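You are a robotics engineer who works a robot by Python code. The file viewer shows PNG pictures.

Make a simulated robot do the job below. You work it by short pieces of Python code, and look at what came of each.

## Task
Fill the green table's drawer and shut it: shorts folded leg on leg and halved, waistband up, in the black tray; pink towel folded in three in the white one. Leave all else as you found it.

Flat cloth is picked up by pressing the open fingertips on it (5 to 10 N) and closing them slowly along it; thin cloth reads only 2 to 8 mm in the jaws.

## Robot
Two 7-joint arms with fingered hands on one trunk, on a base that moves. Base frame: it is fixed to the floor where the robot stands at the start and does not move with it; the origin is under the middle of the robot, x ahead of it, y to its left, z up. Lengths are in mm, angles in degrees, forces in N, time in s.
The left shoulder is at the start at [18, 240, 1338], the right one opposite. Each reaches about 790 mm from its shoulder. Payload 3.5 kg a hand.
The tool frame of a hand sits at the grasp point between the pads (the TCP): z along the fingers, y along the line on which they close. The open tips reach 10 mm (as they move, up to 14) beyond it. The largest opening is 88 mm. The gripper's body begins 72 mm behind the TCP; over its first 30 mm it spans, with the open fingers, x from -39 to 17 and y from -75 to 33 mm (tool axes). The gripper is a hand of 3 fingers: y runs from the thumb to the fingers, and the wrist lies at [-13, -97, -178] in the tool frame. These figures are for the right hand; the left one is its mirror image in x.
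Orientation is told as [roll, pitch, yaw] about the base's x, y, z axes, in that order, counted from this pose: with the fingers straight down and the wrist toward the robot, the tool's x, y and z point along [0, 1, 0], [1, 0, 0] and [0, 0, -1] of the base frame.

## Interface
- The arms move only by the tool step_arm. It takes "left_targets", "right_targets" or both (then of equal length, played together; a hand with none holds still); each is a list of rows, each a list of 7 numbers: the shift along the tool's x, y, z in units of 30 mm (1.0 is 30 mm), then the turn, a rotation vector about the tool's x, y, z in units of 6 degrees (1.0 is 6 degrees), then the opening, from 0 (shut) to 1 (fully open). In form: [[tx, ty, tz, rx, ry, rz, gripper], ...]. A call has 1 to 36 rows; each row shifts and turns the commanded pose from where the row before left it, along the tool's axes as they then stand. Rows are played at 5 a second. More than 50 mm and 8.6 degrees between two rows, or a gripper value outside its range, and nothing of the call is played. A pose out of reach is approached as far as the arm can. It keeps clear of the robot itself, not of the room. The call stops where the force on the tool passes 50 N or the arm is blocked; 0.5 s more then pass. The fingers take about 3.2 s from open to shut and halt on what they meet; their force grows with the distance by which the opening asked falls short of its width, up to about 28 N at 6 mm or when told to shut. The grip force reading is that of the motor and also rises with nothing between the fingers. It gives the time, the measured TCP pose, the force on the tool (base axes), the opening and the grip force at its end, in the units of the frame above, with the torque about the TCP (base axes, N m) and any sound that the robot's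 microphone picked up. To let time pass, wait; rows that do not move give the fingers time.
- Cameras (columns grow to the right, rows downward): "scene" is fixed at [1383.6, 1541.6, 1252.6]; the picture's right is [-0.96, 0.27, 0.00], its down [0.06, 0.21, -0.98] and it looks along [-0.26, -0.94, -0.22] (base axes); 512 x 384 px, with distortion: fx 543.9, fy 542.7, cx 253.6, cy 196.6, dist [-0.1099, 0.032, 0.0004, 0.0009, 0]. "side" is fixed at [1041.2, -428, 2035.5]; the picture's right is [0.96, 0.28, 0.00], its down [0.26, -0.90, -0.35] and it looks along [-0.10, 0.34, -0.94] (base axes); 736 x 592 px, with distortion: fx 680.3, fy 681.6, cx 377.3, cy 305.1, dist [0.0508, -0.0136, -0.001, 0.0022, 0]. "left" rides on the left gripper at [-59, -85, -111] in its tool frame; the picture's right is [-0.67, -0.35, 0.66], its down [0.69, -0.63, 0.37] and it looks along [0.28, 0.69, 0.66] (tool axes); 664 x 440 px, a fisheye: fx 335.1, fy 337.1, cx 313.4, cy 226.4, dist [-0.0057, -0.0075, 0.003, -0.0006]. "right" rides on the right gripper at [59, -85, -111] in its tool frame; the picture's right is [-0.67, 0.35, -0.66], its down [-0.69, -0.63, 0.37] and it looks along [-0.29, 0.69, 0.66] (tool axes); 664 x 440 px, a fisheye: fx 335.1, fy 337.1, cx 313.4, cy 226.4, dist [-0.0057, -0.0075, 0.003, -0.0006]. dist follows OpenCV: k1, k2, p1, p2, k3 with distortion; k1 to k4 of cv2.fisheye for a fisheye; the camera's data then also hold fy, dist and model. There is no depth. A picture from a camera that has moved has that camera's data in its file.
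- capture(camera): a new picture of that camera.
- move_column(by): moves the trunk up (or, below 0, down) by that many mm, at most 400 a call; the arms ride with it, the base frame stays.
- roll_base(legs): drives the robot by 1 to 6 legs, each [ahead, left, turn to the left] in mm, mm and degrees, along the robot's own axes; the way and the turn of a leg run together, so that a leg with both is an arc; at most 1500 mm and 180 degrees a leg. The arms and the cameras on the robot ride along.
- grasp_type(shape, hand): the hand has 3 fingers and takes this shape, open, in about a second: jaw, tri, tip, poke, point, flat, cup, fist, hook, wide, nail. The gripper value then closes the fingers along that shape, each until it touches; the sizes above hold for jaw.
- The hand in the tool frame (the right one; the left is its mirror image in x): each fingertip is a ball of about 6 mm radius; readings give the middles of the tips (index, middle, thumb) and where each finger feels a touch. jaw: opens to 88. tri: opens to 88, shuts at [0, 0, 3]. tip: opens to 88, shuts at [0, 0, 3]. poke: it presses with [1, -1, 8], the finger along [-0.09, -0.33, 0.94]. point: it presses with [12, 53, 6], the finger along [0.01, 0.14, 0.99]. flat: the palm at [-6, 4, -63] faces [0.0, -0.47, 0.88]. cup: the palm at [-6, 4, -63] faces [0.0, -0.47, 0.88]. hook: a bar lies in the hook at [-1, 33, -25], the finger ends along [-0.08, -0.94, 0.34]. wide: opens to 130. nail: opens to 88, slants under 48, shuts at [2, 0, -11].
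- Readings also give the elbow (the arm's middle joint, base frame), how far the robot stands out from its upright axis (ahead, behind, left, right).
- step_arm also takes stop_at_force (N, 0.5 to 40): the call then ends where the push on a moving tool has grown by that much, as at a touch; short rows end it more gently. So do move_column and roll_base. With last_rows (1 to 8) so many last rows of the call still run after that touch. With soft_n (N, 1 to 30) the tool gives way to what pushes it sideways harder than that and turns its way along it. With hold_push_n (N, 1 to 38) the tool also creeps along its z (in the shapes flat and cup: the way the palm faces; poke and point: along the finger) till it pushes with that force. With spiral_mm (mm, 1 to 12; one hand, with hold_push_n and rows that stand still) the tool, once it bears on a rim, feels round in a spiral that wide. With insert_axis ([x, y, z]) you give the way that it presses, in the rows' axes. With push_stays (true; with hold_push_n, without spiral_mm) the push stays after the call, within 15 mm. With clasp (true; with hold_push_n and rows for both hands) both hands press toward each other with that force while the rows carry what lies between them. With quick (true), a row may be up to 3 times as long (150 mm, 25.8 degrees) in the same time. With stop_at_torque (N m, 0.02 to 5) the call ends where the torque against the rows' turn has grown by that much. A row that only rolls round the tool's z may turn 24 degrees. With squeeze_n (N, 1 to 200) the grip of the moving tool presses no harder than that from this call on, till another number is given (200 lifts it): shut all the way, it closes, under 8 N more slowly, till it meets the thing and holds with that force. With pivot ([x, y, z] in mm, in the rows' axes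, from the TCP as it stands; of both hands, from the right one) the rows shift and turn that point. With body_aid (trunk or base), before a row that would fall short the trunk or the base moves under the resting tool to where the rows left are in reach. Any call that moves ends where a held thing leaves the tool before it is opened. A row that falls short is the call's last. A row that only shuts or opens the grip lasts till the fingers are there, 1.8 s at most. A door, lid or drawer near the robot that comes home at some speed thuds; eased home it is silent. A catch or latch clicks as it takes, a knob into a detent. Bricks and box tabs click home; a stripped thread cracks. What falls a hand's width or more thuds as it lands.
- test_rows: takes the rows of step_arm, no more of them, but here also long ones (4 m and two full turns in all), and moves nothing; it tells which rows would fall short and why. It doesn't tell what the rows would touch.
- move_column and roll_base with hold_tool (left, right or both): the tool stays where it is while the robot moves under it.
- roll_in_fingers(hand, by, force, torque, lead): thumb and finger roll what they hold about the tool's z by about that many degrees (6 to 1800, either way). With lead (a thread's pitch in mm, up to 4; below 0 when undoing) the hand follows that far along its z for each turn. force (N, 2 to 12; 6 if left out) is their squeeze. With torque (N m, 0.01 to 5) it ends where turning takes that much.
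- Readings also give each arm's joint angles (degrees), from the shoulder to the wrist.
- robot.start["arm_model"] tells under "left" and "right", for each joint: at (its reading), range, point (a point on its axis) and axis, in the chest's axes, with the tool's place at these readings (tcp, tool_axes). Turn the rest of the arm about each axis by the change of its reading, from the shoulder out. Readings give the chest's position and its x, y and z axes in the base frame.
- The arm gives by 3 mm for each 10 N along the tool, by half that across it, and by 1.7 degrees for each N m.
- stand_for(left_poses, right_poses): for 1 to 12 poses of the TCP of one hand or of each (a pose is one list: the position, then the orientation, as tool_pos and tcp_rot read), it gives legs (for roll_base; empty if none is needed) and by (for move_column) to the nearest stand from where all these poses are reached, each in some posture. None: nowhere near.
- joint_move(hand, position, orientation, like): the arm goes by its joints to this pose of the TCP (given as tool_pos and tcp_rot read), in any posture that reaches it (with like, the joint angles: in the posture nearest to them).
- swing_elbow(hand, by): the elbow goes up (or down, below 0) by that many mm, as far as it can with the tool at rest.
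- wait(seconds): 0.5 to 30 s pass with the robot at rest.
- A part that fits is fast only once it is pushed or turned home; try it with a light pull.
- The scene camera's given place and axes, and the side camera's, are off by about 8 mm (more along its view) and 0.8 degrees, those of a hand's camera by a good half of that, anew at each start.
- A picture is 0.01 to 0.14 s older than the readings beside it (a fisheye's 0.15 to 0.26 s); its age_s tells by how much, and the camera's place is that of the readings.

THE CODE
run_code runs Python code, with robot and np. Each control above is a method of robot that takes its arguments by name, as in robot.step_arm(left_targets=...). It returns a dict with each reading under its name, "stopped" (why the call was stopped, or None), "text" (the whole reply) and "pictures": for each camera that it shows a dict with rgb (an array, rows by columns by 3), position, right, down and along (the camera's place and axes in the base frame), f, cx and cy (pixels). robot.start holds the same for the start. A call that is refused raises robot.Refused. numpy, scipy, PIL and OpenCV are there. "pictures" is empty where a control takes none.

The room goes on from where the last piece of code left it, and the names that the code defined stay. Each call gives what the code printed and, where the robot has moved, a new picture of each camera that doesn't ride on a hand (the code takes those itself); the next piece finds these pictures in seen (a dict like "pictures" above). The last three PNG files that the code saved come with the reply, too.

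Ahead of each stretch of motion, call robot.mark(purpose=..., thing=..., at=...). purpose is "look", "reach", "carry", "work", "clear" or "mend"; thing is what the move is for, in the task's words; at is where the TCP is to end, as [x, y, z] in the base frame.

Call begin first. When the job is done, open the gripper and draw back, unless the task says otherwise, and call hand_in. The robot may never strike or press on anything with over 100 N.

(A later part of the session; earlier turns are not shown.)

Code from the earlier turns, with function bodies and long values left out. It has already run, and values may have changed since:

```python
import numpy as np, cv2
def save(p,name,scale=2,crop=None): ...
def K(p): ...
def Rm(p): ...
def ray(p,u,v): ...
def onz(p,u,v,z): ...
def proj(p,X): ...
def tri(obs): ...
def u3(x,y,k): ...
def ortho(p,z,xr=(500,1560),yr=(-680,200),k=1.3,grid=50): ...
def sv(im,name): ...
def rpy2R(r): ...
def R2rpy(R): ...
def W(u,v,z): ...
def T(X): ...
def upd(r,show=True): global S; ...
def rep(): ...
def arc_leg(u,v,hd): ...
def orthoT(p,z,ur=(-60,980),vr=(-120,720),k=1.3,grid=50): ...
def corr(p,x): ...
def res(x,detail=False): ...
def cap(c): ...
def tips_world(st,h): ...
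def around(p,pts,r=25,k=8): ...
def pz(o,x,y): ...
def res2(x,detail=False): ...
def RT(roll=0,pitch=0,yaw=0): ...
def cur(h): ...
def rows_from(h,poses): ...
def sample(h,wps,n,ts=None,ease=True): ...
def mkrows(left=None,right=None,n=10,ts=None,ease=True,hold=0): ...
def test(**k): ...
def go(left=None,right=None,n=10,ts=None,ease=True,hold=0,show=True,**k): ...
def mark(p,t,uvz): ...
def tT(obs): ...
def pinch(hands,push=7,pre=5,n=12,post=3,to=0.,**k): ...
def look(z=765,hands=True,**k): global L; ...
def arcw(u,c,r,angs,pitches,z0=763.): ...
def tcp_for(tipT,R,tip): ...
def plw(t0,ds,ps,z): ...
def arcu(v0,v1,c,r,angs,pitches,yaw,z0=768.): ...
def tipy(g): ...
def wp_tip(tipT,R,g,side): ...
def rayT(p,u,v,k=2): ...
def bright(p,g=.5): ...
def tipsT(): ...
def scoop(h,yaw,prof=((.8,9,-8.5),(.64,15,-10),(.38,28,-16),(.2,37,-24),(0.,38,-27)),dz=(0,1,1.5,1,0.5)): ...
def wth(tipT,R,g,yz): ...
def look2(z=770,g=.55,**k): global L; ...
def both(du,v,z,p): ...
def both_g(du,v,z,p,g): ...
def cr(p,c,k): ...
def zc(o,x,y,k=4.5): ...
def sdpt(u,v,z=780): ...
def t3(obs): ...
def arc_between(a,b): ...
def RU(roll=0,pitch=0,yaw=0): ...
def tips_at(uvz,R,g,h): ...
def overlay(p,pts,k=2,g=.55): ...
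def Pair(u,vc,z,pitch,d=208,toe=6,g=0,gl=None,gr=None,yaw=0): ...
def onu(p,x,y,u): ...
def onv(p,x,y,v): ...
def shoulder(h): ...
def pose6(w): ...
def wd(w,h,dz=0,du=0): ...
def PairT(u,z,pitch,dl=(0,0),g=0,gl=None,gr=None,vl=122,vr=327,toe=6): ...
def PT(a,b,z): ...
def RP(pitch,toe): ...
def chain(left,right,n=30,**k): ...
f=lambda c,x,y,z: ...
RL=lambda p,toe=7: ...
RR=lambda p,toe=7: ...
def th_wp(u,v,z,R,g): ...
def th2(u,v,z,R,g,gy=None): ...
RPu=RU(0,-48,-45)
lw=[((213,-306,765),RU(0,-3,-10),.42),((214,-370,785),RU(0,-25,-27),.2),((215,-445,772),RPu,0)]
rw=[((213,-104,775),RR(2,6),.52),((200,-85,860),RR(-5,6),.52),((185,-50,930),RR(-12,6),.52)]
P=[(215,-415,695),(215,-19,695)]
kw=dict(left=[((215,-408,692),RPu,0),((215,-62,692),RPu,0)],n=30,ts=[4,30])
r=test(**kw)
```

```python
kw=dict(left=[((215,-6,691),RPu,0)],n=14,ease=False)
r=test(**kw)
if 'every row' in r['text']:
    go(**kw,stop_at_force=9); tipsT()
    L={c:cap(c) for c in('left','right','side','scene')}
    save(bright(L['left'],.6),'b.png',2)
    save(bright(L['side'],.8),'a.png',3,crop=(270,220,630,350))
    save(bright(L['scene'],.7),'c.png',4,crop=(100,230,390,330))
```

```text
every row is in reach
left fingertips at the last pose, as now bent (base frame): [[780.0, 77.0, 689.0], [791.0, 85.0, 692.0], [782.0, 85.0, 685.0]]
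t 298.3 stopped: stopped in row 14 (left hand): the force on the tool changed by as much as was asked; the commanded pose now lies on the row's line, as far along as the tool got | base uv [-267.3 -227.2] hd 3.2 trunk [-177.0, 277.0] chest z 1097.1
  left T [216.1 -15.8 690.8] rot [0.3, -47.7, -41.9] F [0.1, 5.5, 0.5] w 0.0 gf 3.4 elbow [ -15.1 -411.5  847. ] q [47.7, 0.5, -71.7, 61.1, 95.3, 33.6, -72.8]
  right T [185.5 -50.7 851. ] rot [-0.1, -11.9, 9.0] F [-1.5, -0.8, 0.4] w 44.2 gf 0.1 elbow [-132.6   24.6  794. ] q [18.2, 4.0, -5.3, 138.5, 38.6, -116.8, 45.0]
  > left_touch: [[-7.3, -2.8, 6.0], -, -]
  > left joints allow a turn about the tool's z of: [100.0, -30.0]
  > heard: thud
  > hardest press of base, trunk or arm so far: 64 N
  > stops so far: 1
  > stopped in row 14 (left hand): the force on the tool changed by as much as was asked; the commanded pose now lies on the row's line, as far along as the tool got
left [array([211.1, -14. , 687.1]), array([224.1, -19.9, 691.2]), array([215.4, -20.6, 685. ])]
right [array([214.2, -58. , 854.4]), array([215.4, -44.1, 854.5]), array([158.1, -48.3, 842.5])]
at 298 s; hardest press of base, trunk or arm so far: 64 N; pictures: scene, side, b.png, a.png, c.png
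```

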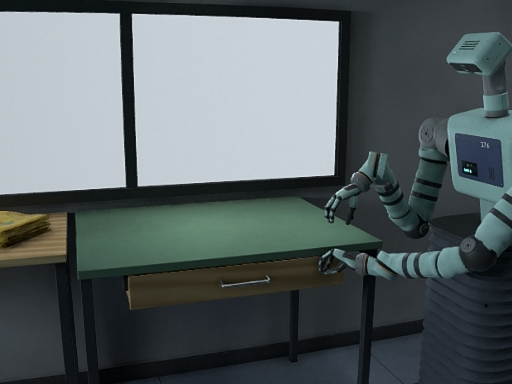

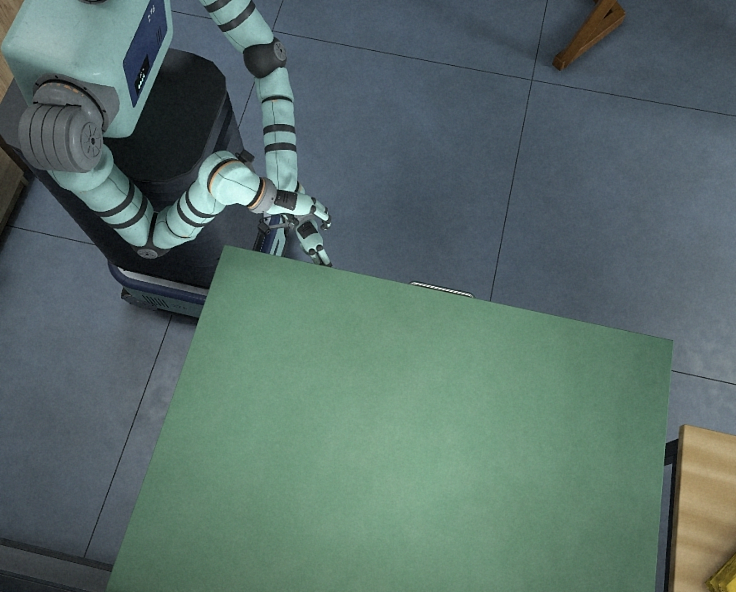

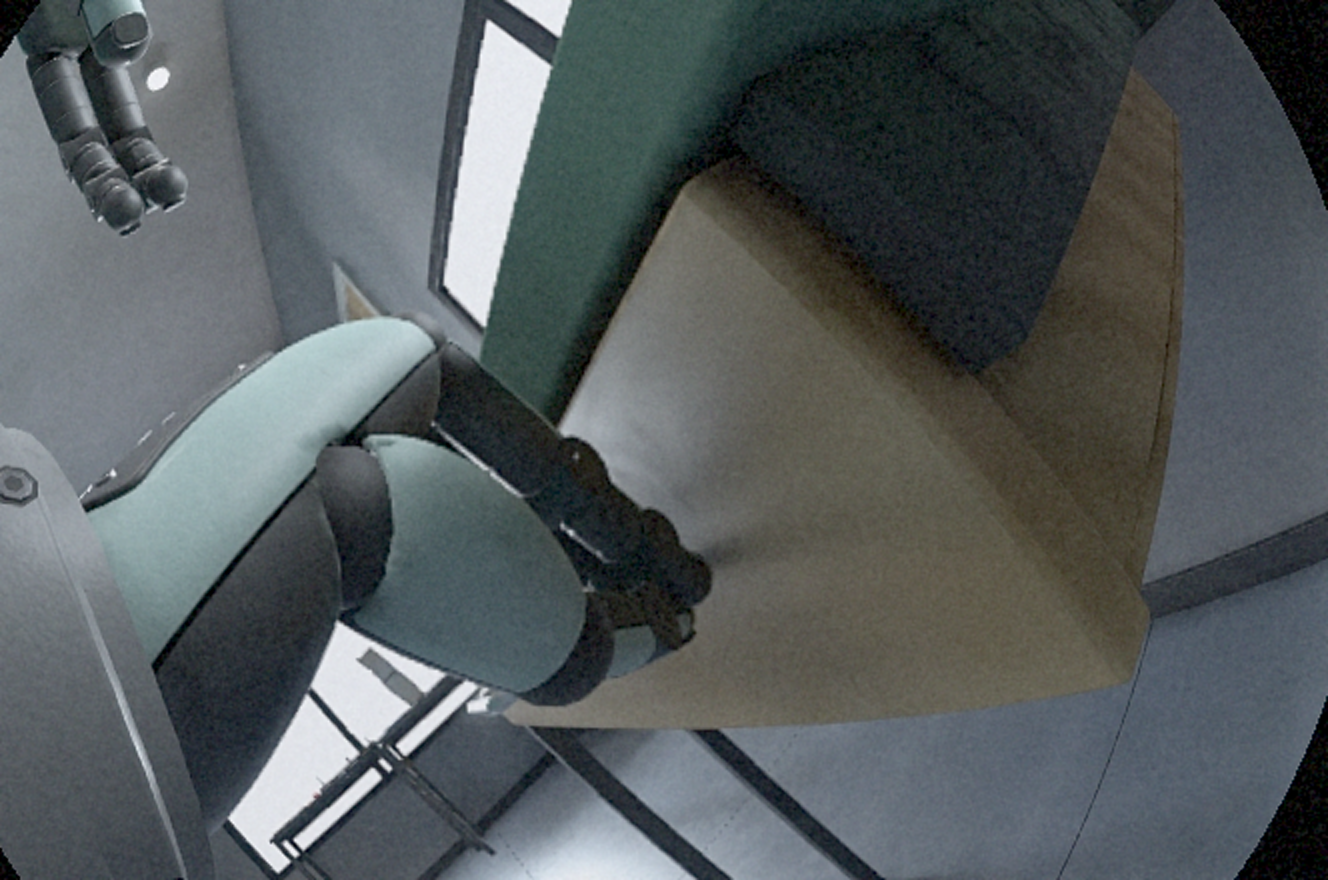

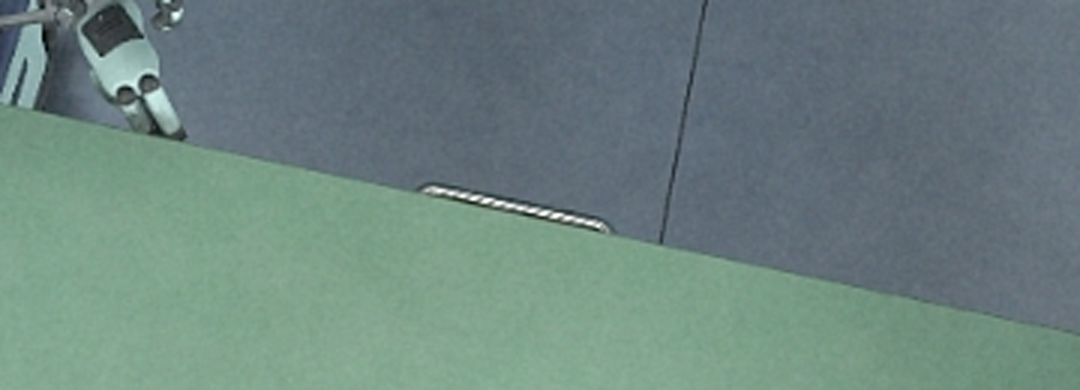

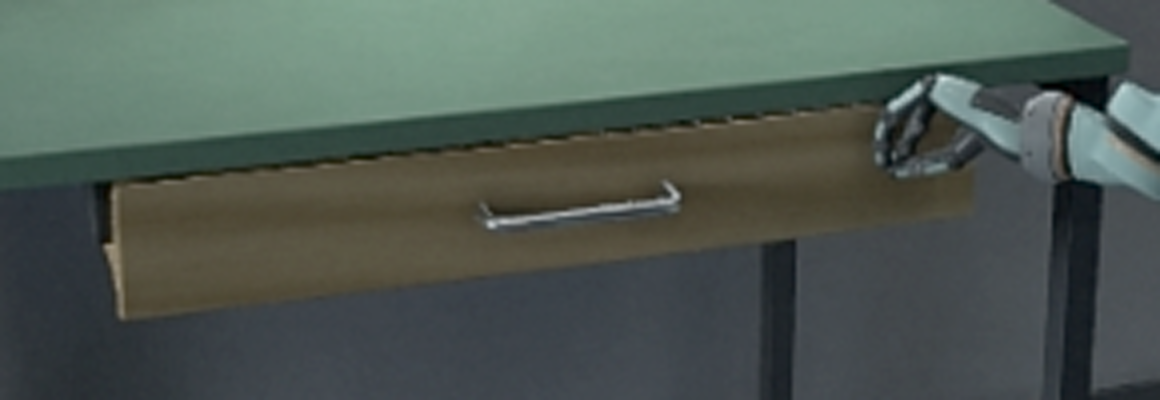

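```python
kw=dict(left=[((195,-75,697),RPu,.1),((170,-200,760),RU(0,-38,-32),.5),((165,-290,830),RU(0,-25,-15),.9)],
        right=[((184,-55,855),RR(-12,6),.6),((178,-62,865),RR(-12,6),.75),((175,-68,875),RR(-12,6),.9)],n=16,ts=[4,10,16])
r=test(**kw)
if 'every row' in r['text']:
    mark('clear',"green table's drawer",(165,-290,830))
    go(**kw); tipsT()
L={c:cap(c) for c in('side','scene')}
st=robot.start['pictures']
a=np.vstack([cv2.resize(bright(p,.75)[150:384,0:420],None,fx=2.4,fy=2.4,interpolation=cv2.INTER_CUBIC) for p in(st['scene'],L['scene'])]); sv(a,'a.png')
b=np.vstack([cv2.resize(bright(p,.8)[255:325,380:510],None,fx=7,fy=7,interpolation=cv2.INTER_CUBIC) for p in(st['side'],L['side'])]); sv(b,'b.png')
sv(np.hstack([st['side']['rgb'],L['side']['rgb']]),'c.png')
```

```text
every row is in reach
left fingertips at the last pose, as now bent (base frame): [[713.0, 359.0, 825.0], [721.0, 371.0, 827.0], [712.0, 367.0, 824.0]]
right fingertips at the last pose, as now bent (base frame): [[767.0, 151.0, 878.0], [769.0, 137.0, 878.0], [712.0, 137.0, 866.0]]
t 302.0 stopped: None | base uv [-267.3 -227.2] hd 3.2 trunk [-177.0, 277.0] chest z 1097.5
  left T [ 165.2 -290.2  828.3] rot [-0.5, -25.3, -11.9] F [-0.4, 0.2, -0.8] w 79.6 gf 0.0 elbow [ -13.9 -629.8  904. ] q [43.9, 43.8, -62.3, 137.3, 139.1, 99.3, -138.9]
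  right T [175.  -68.  875.3] rot [-0.2, -11.9, 9.0] F [-0.6, -2.4, -0.2] w 79.4 gf 0.1 elbow [-101.7   63.4  806.1] q [23.5, 12.9, -12.5, 141.8, 46.9, -127.8, 64.1]
  > left joints allow a turn about the tool's z of: [30.0, -80.0]
  > right joints allow a turn about the tool's z of: [40.0, -320.0]
  > hardest press of base, trunk or arm so far: 64 N
  > stops so far: 1
left [array([ 204.6, -274.7,  844.9]), array([ 208.2, -288.2,  843.1]), array([ 126.7, -301.9,  805.3])]
right [array([218.8, -77.8, 880.3]), array([221.2, -62.8, 882. ]), array([130.9, -63.5, 862.5])]
at 302 s; hardest press of base, trunk or arm so far: 64 N; pictures: scene, side, a.png, b.png, c.png
```

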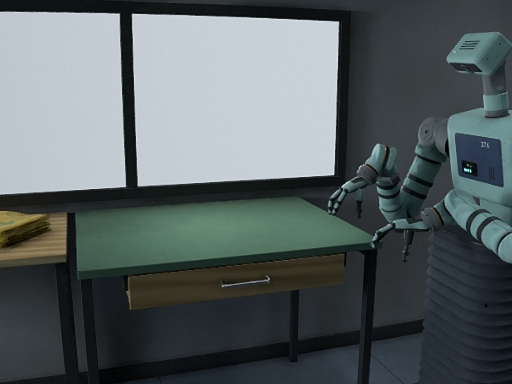

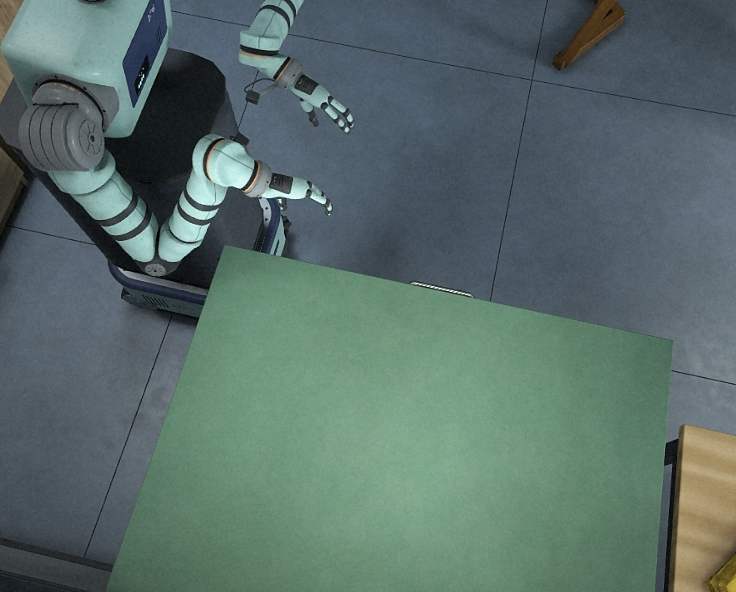

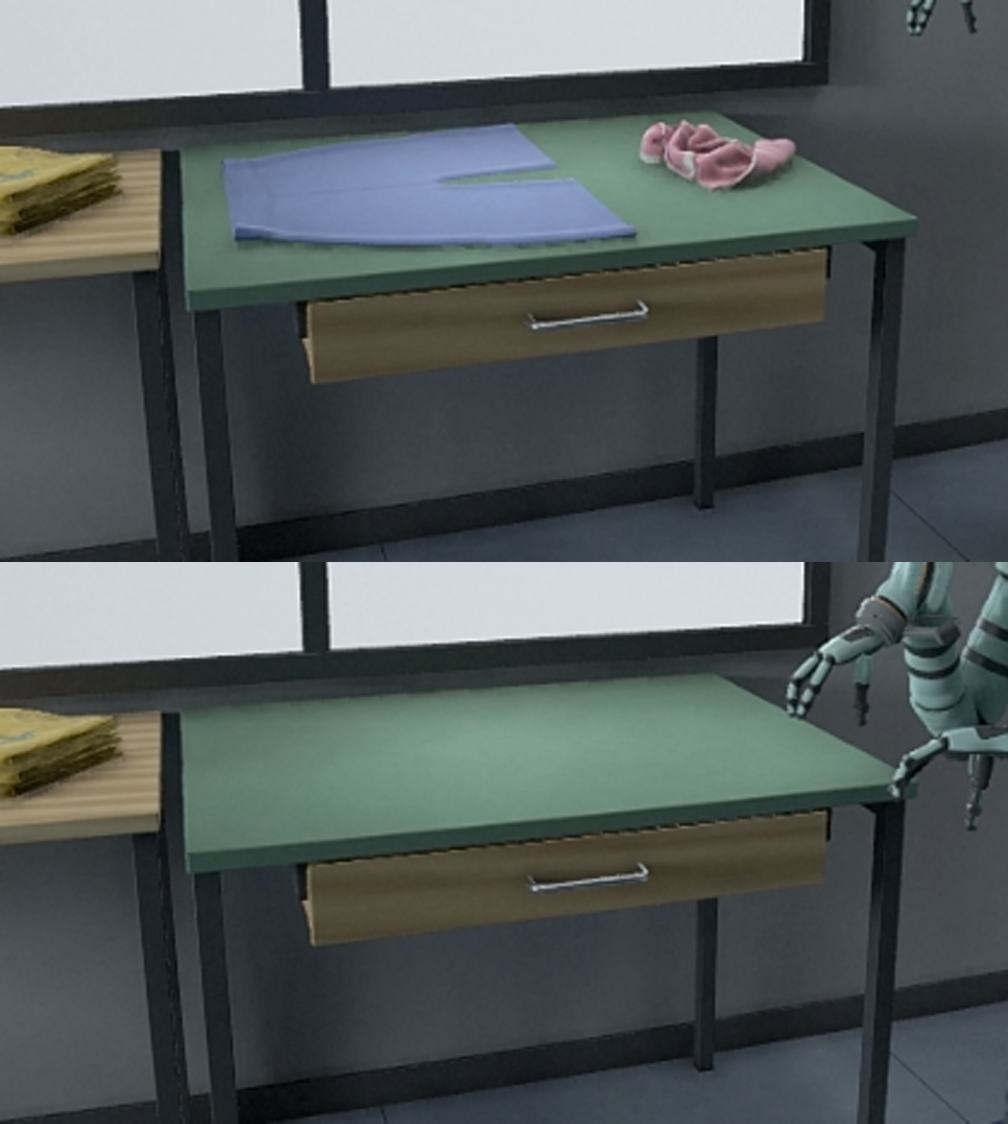

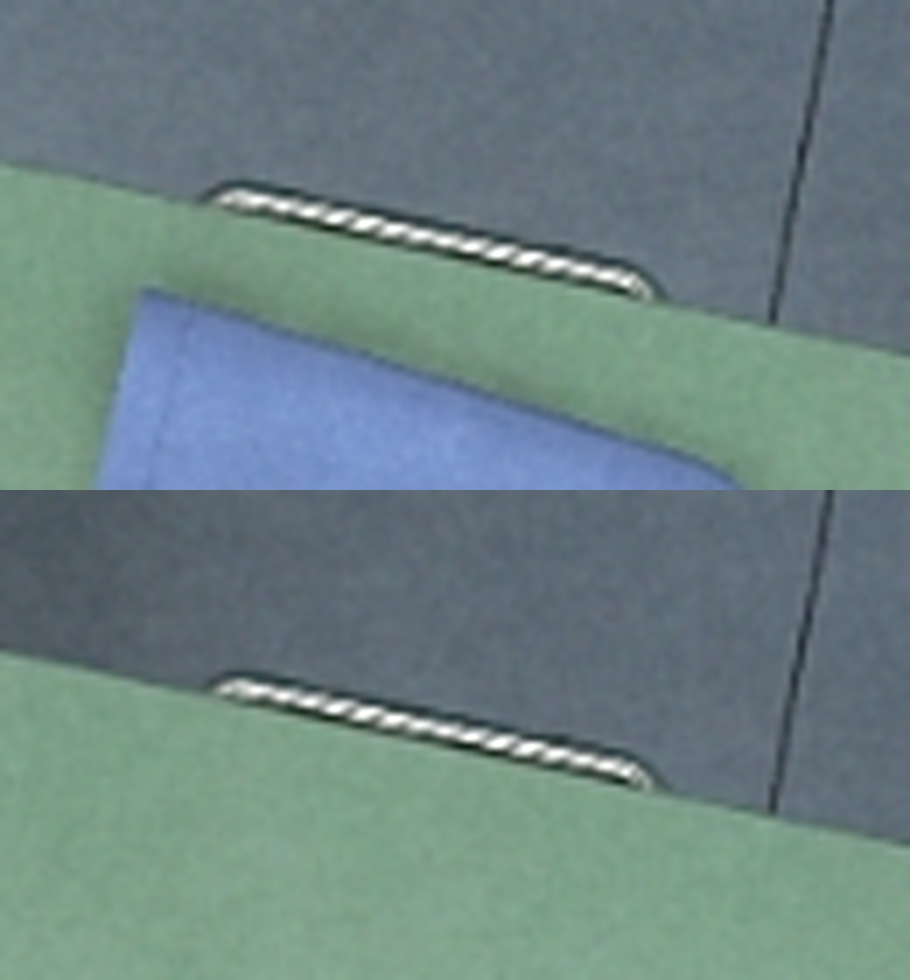

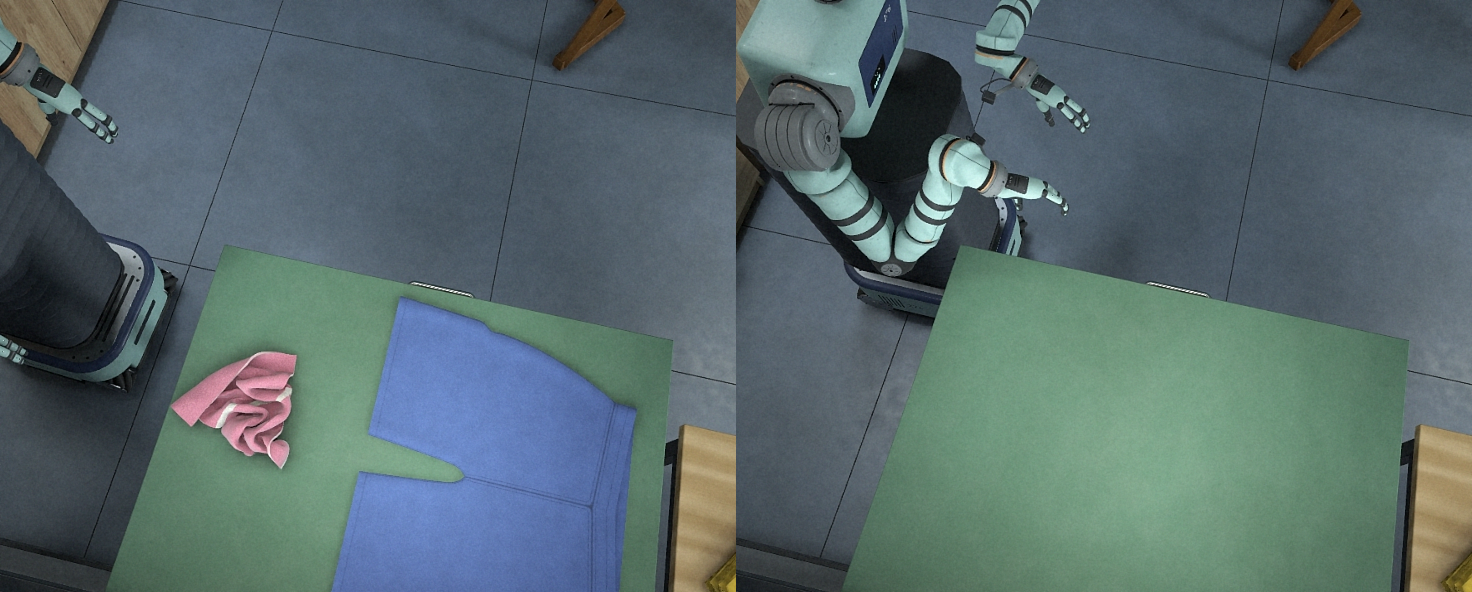

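Request:
hand_in()

```text
Handed in.
```

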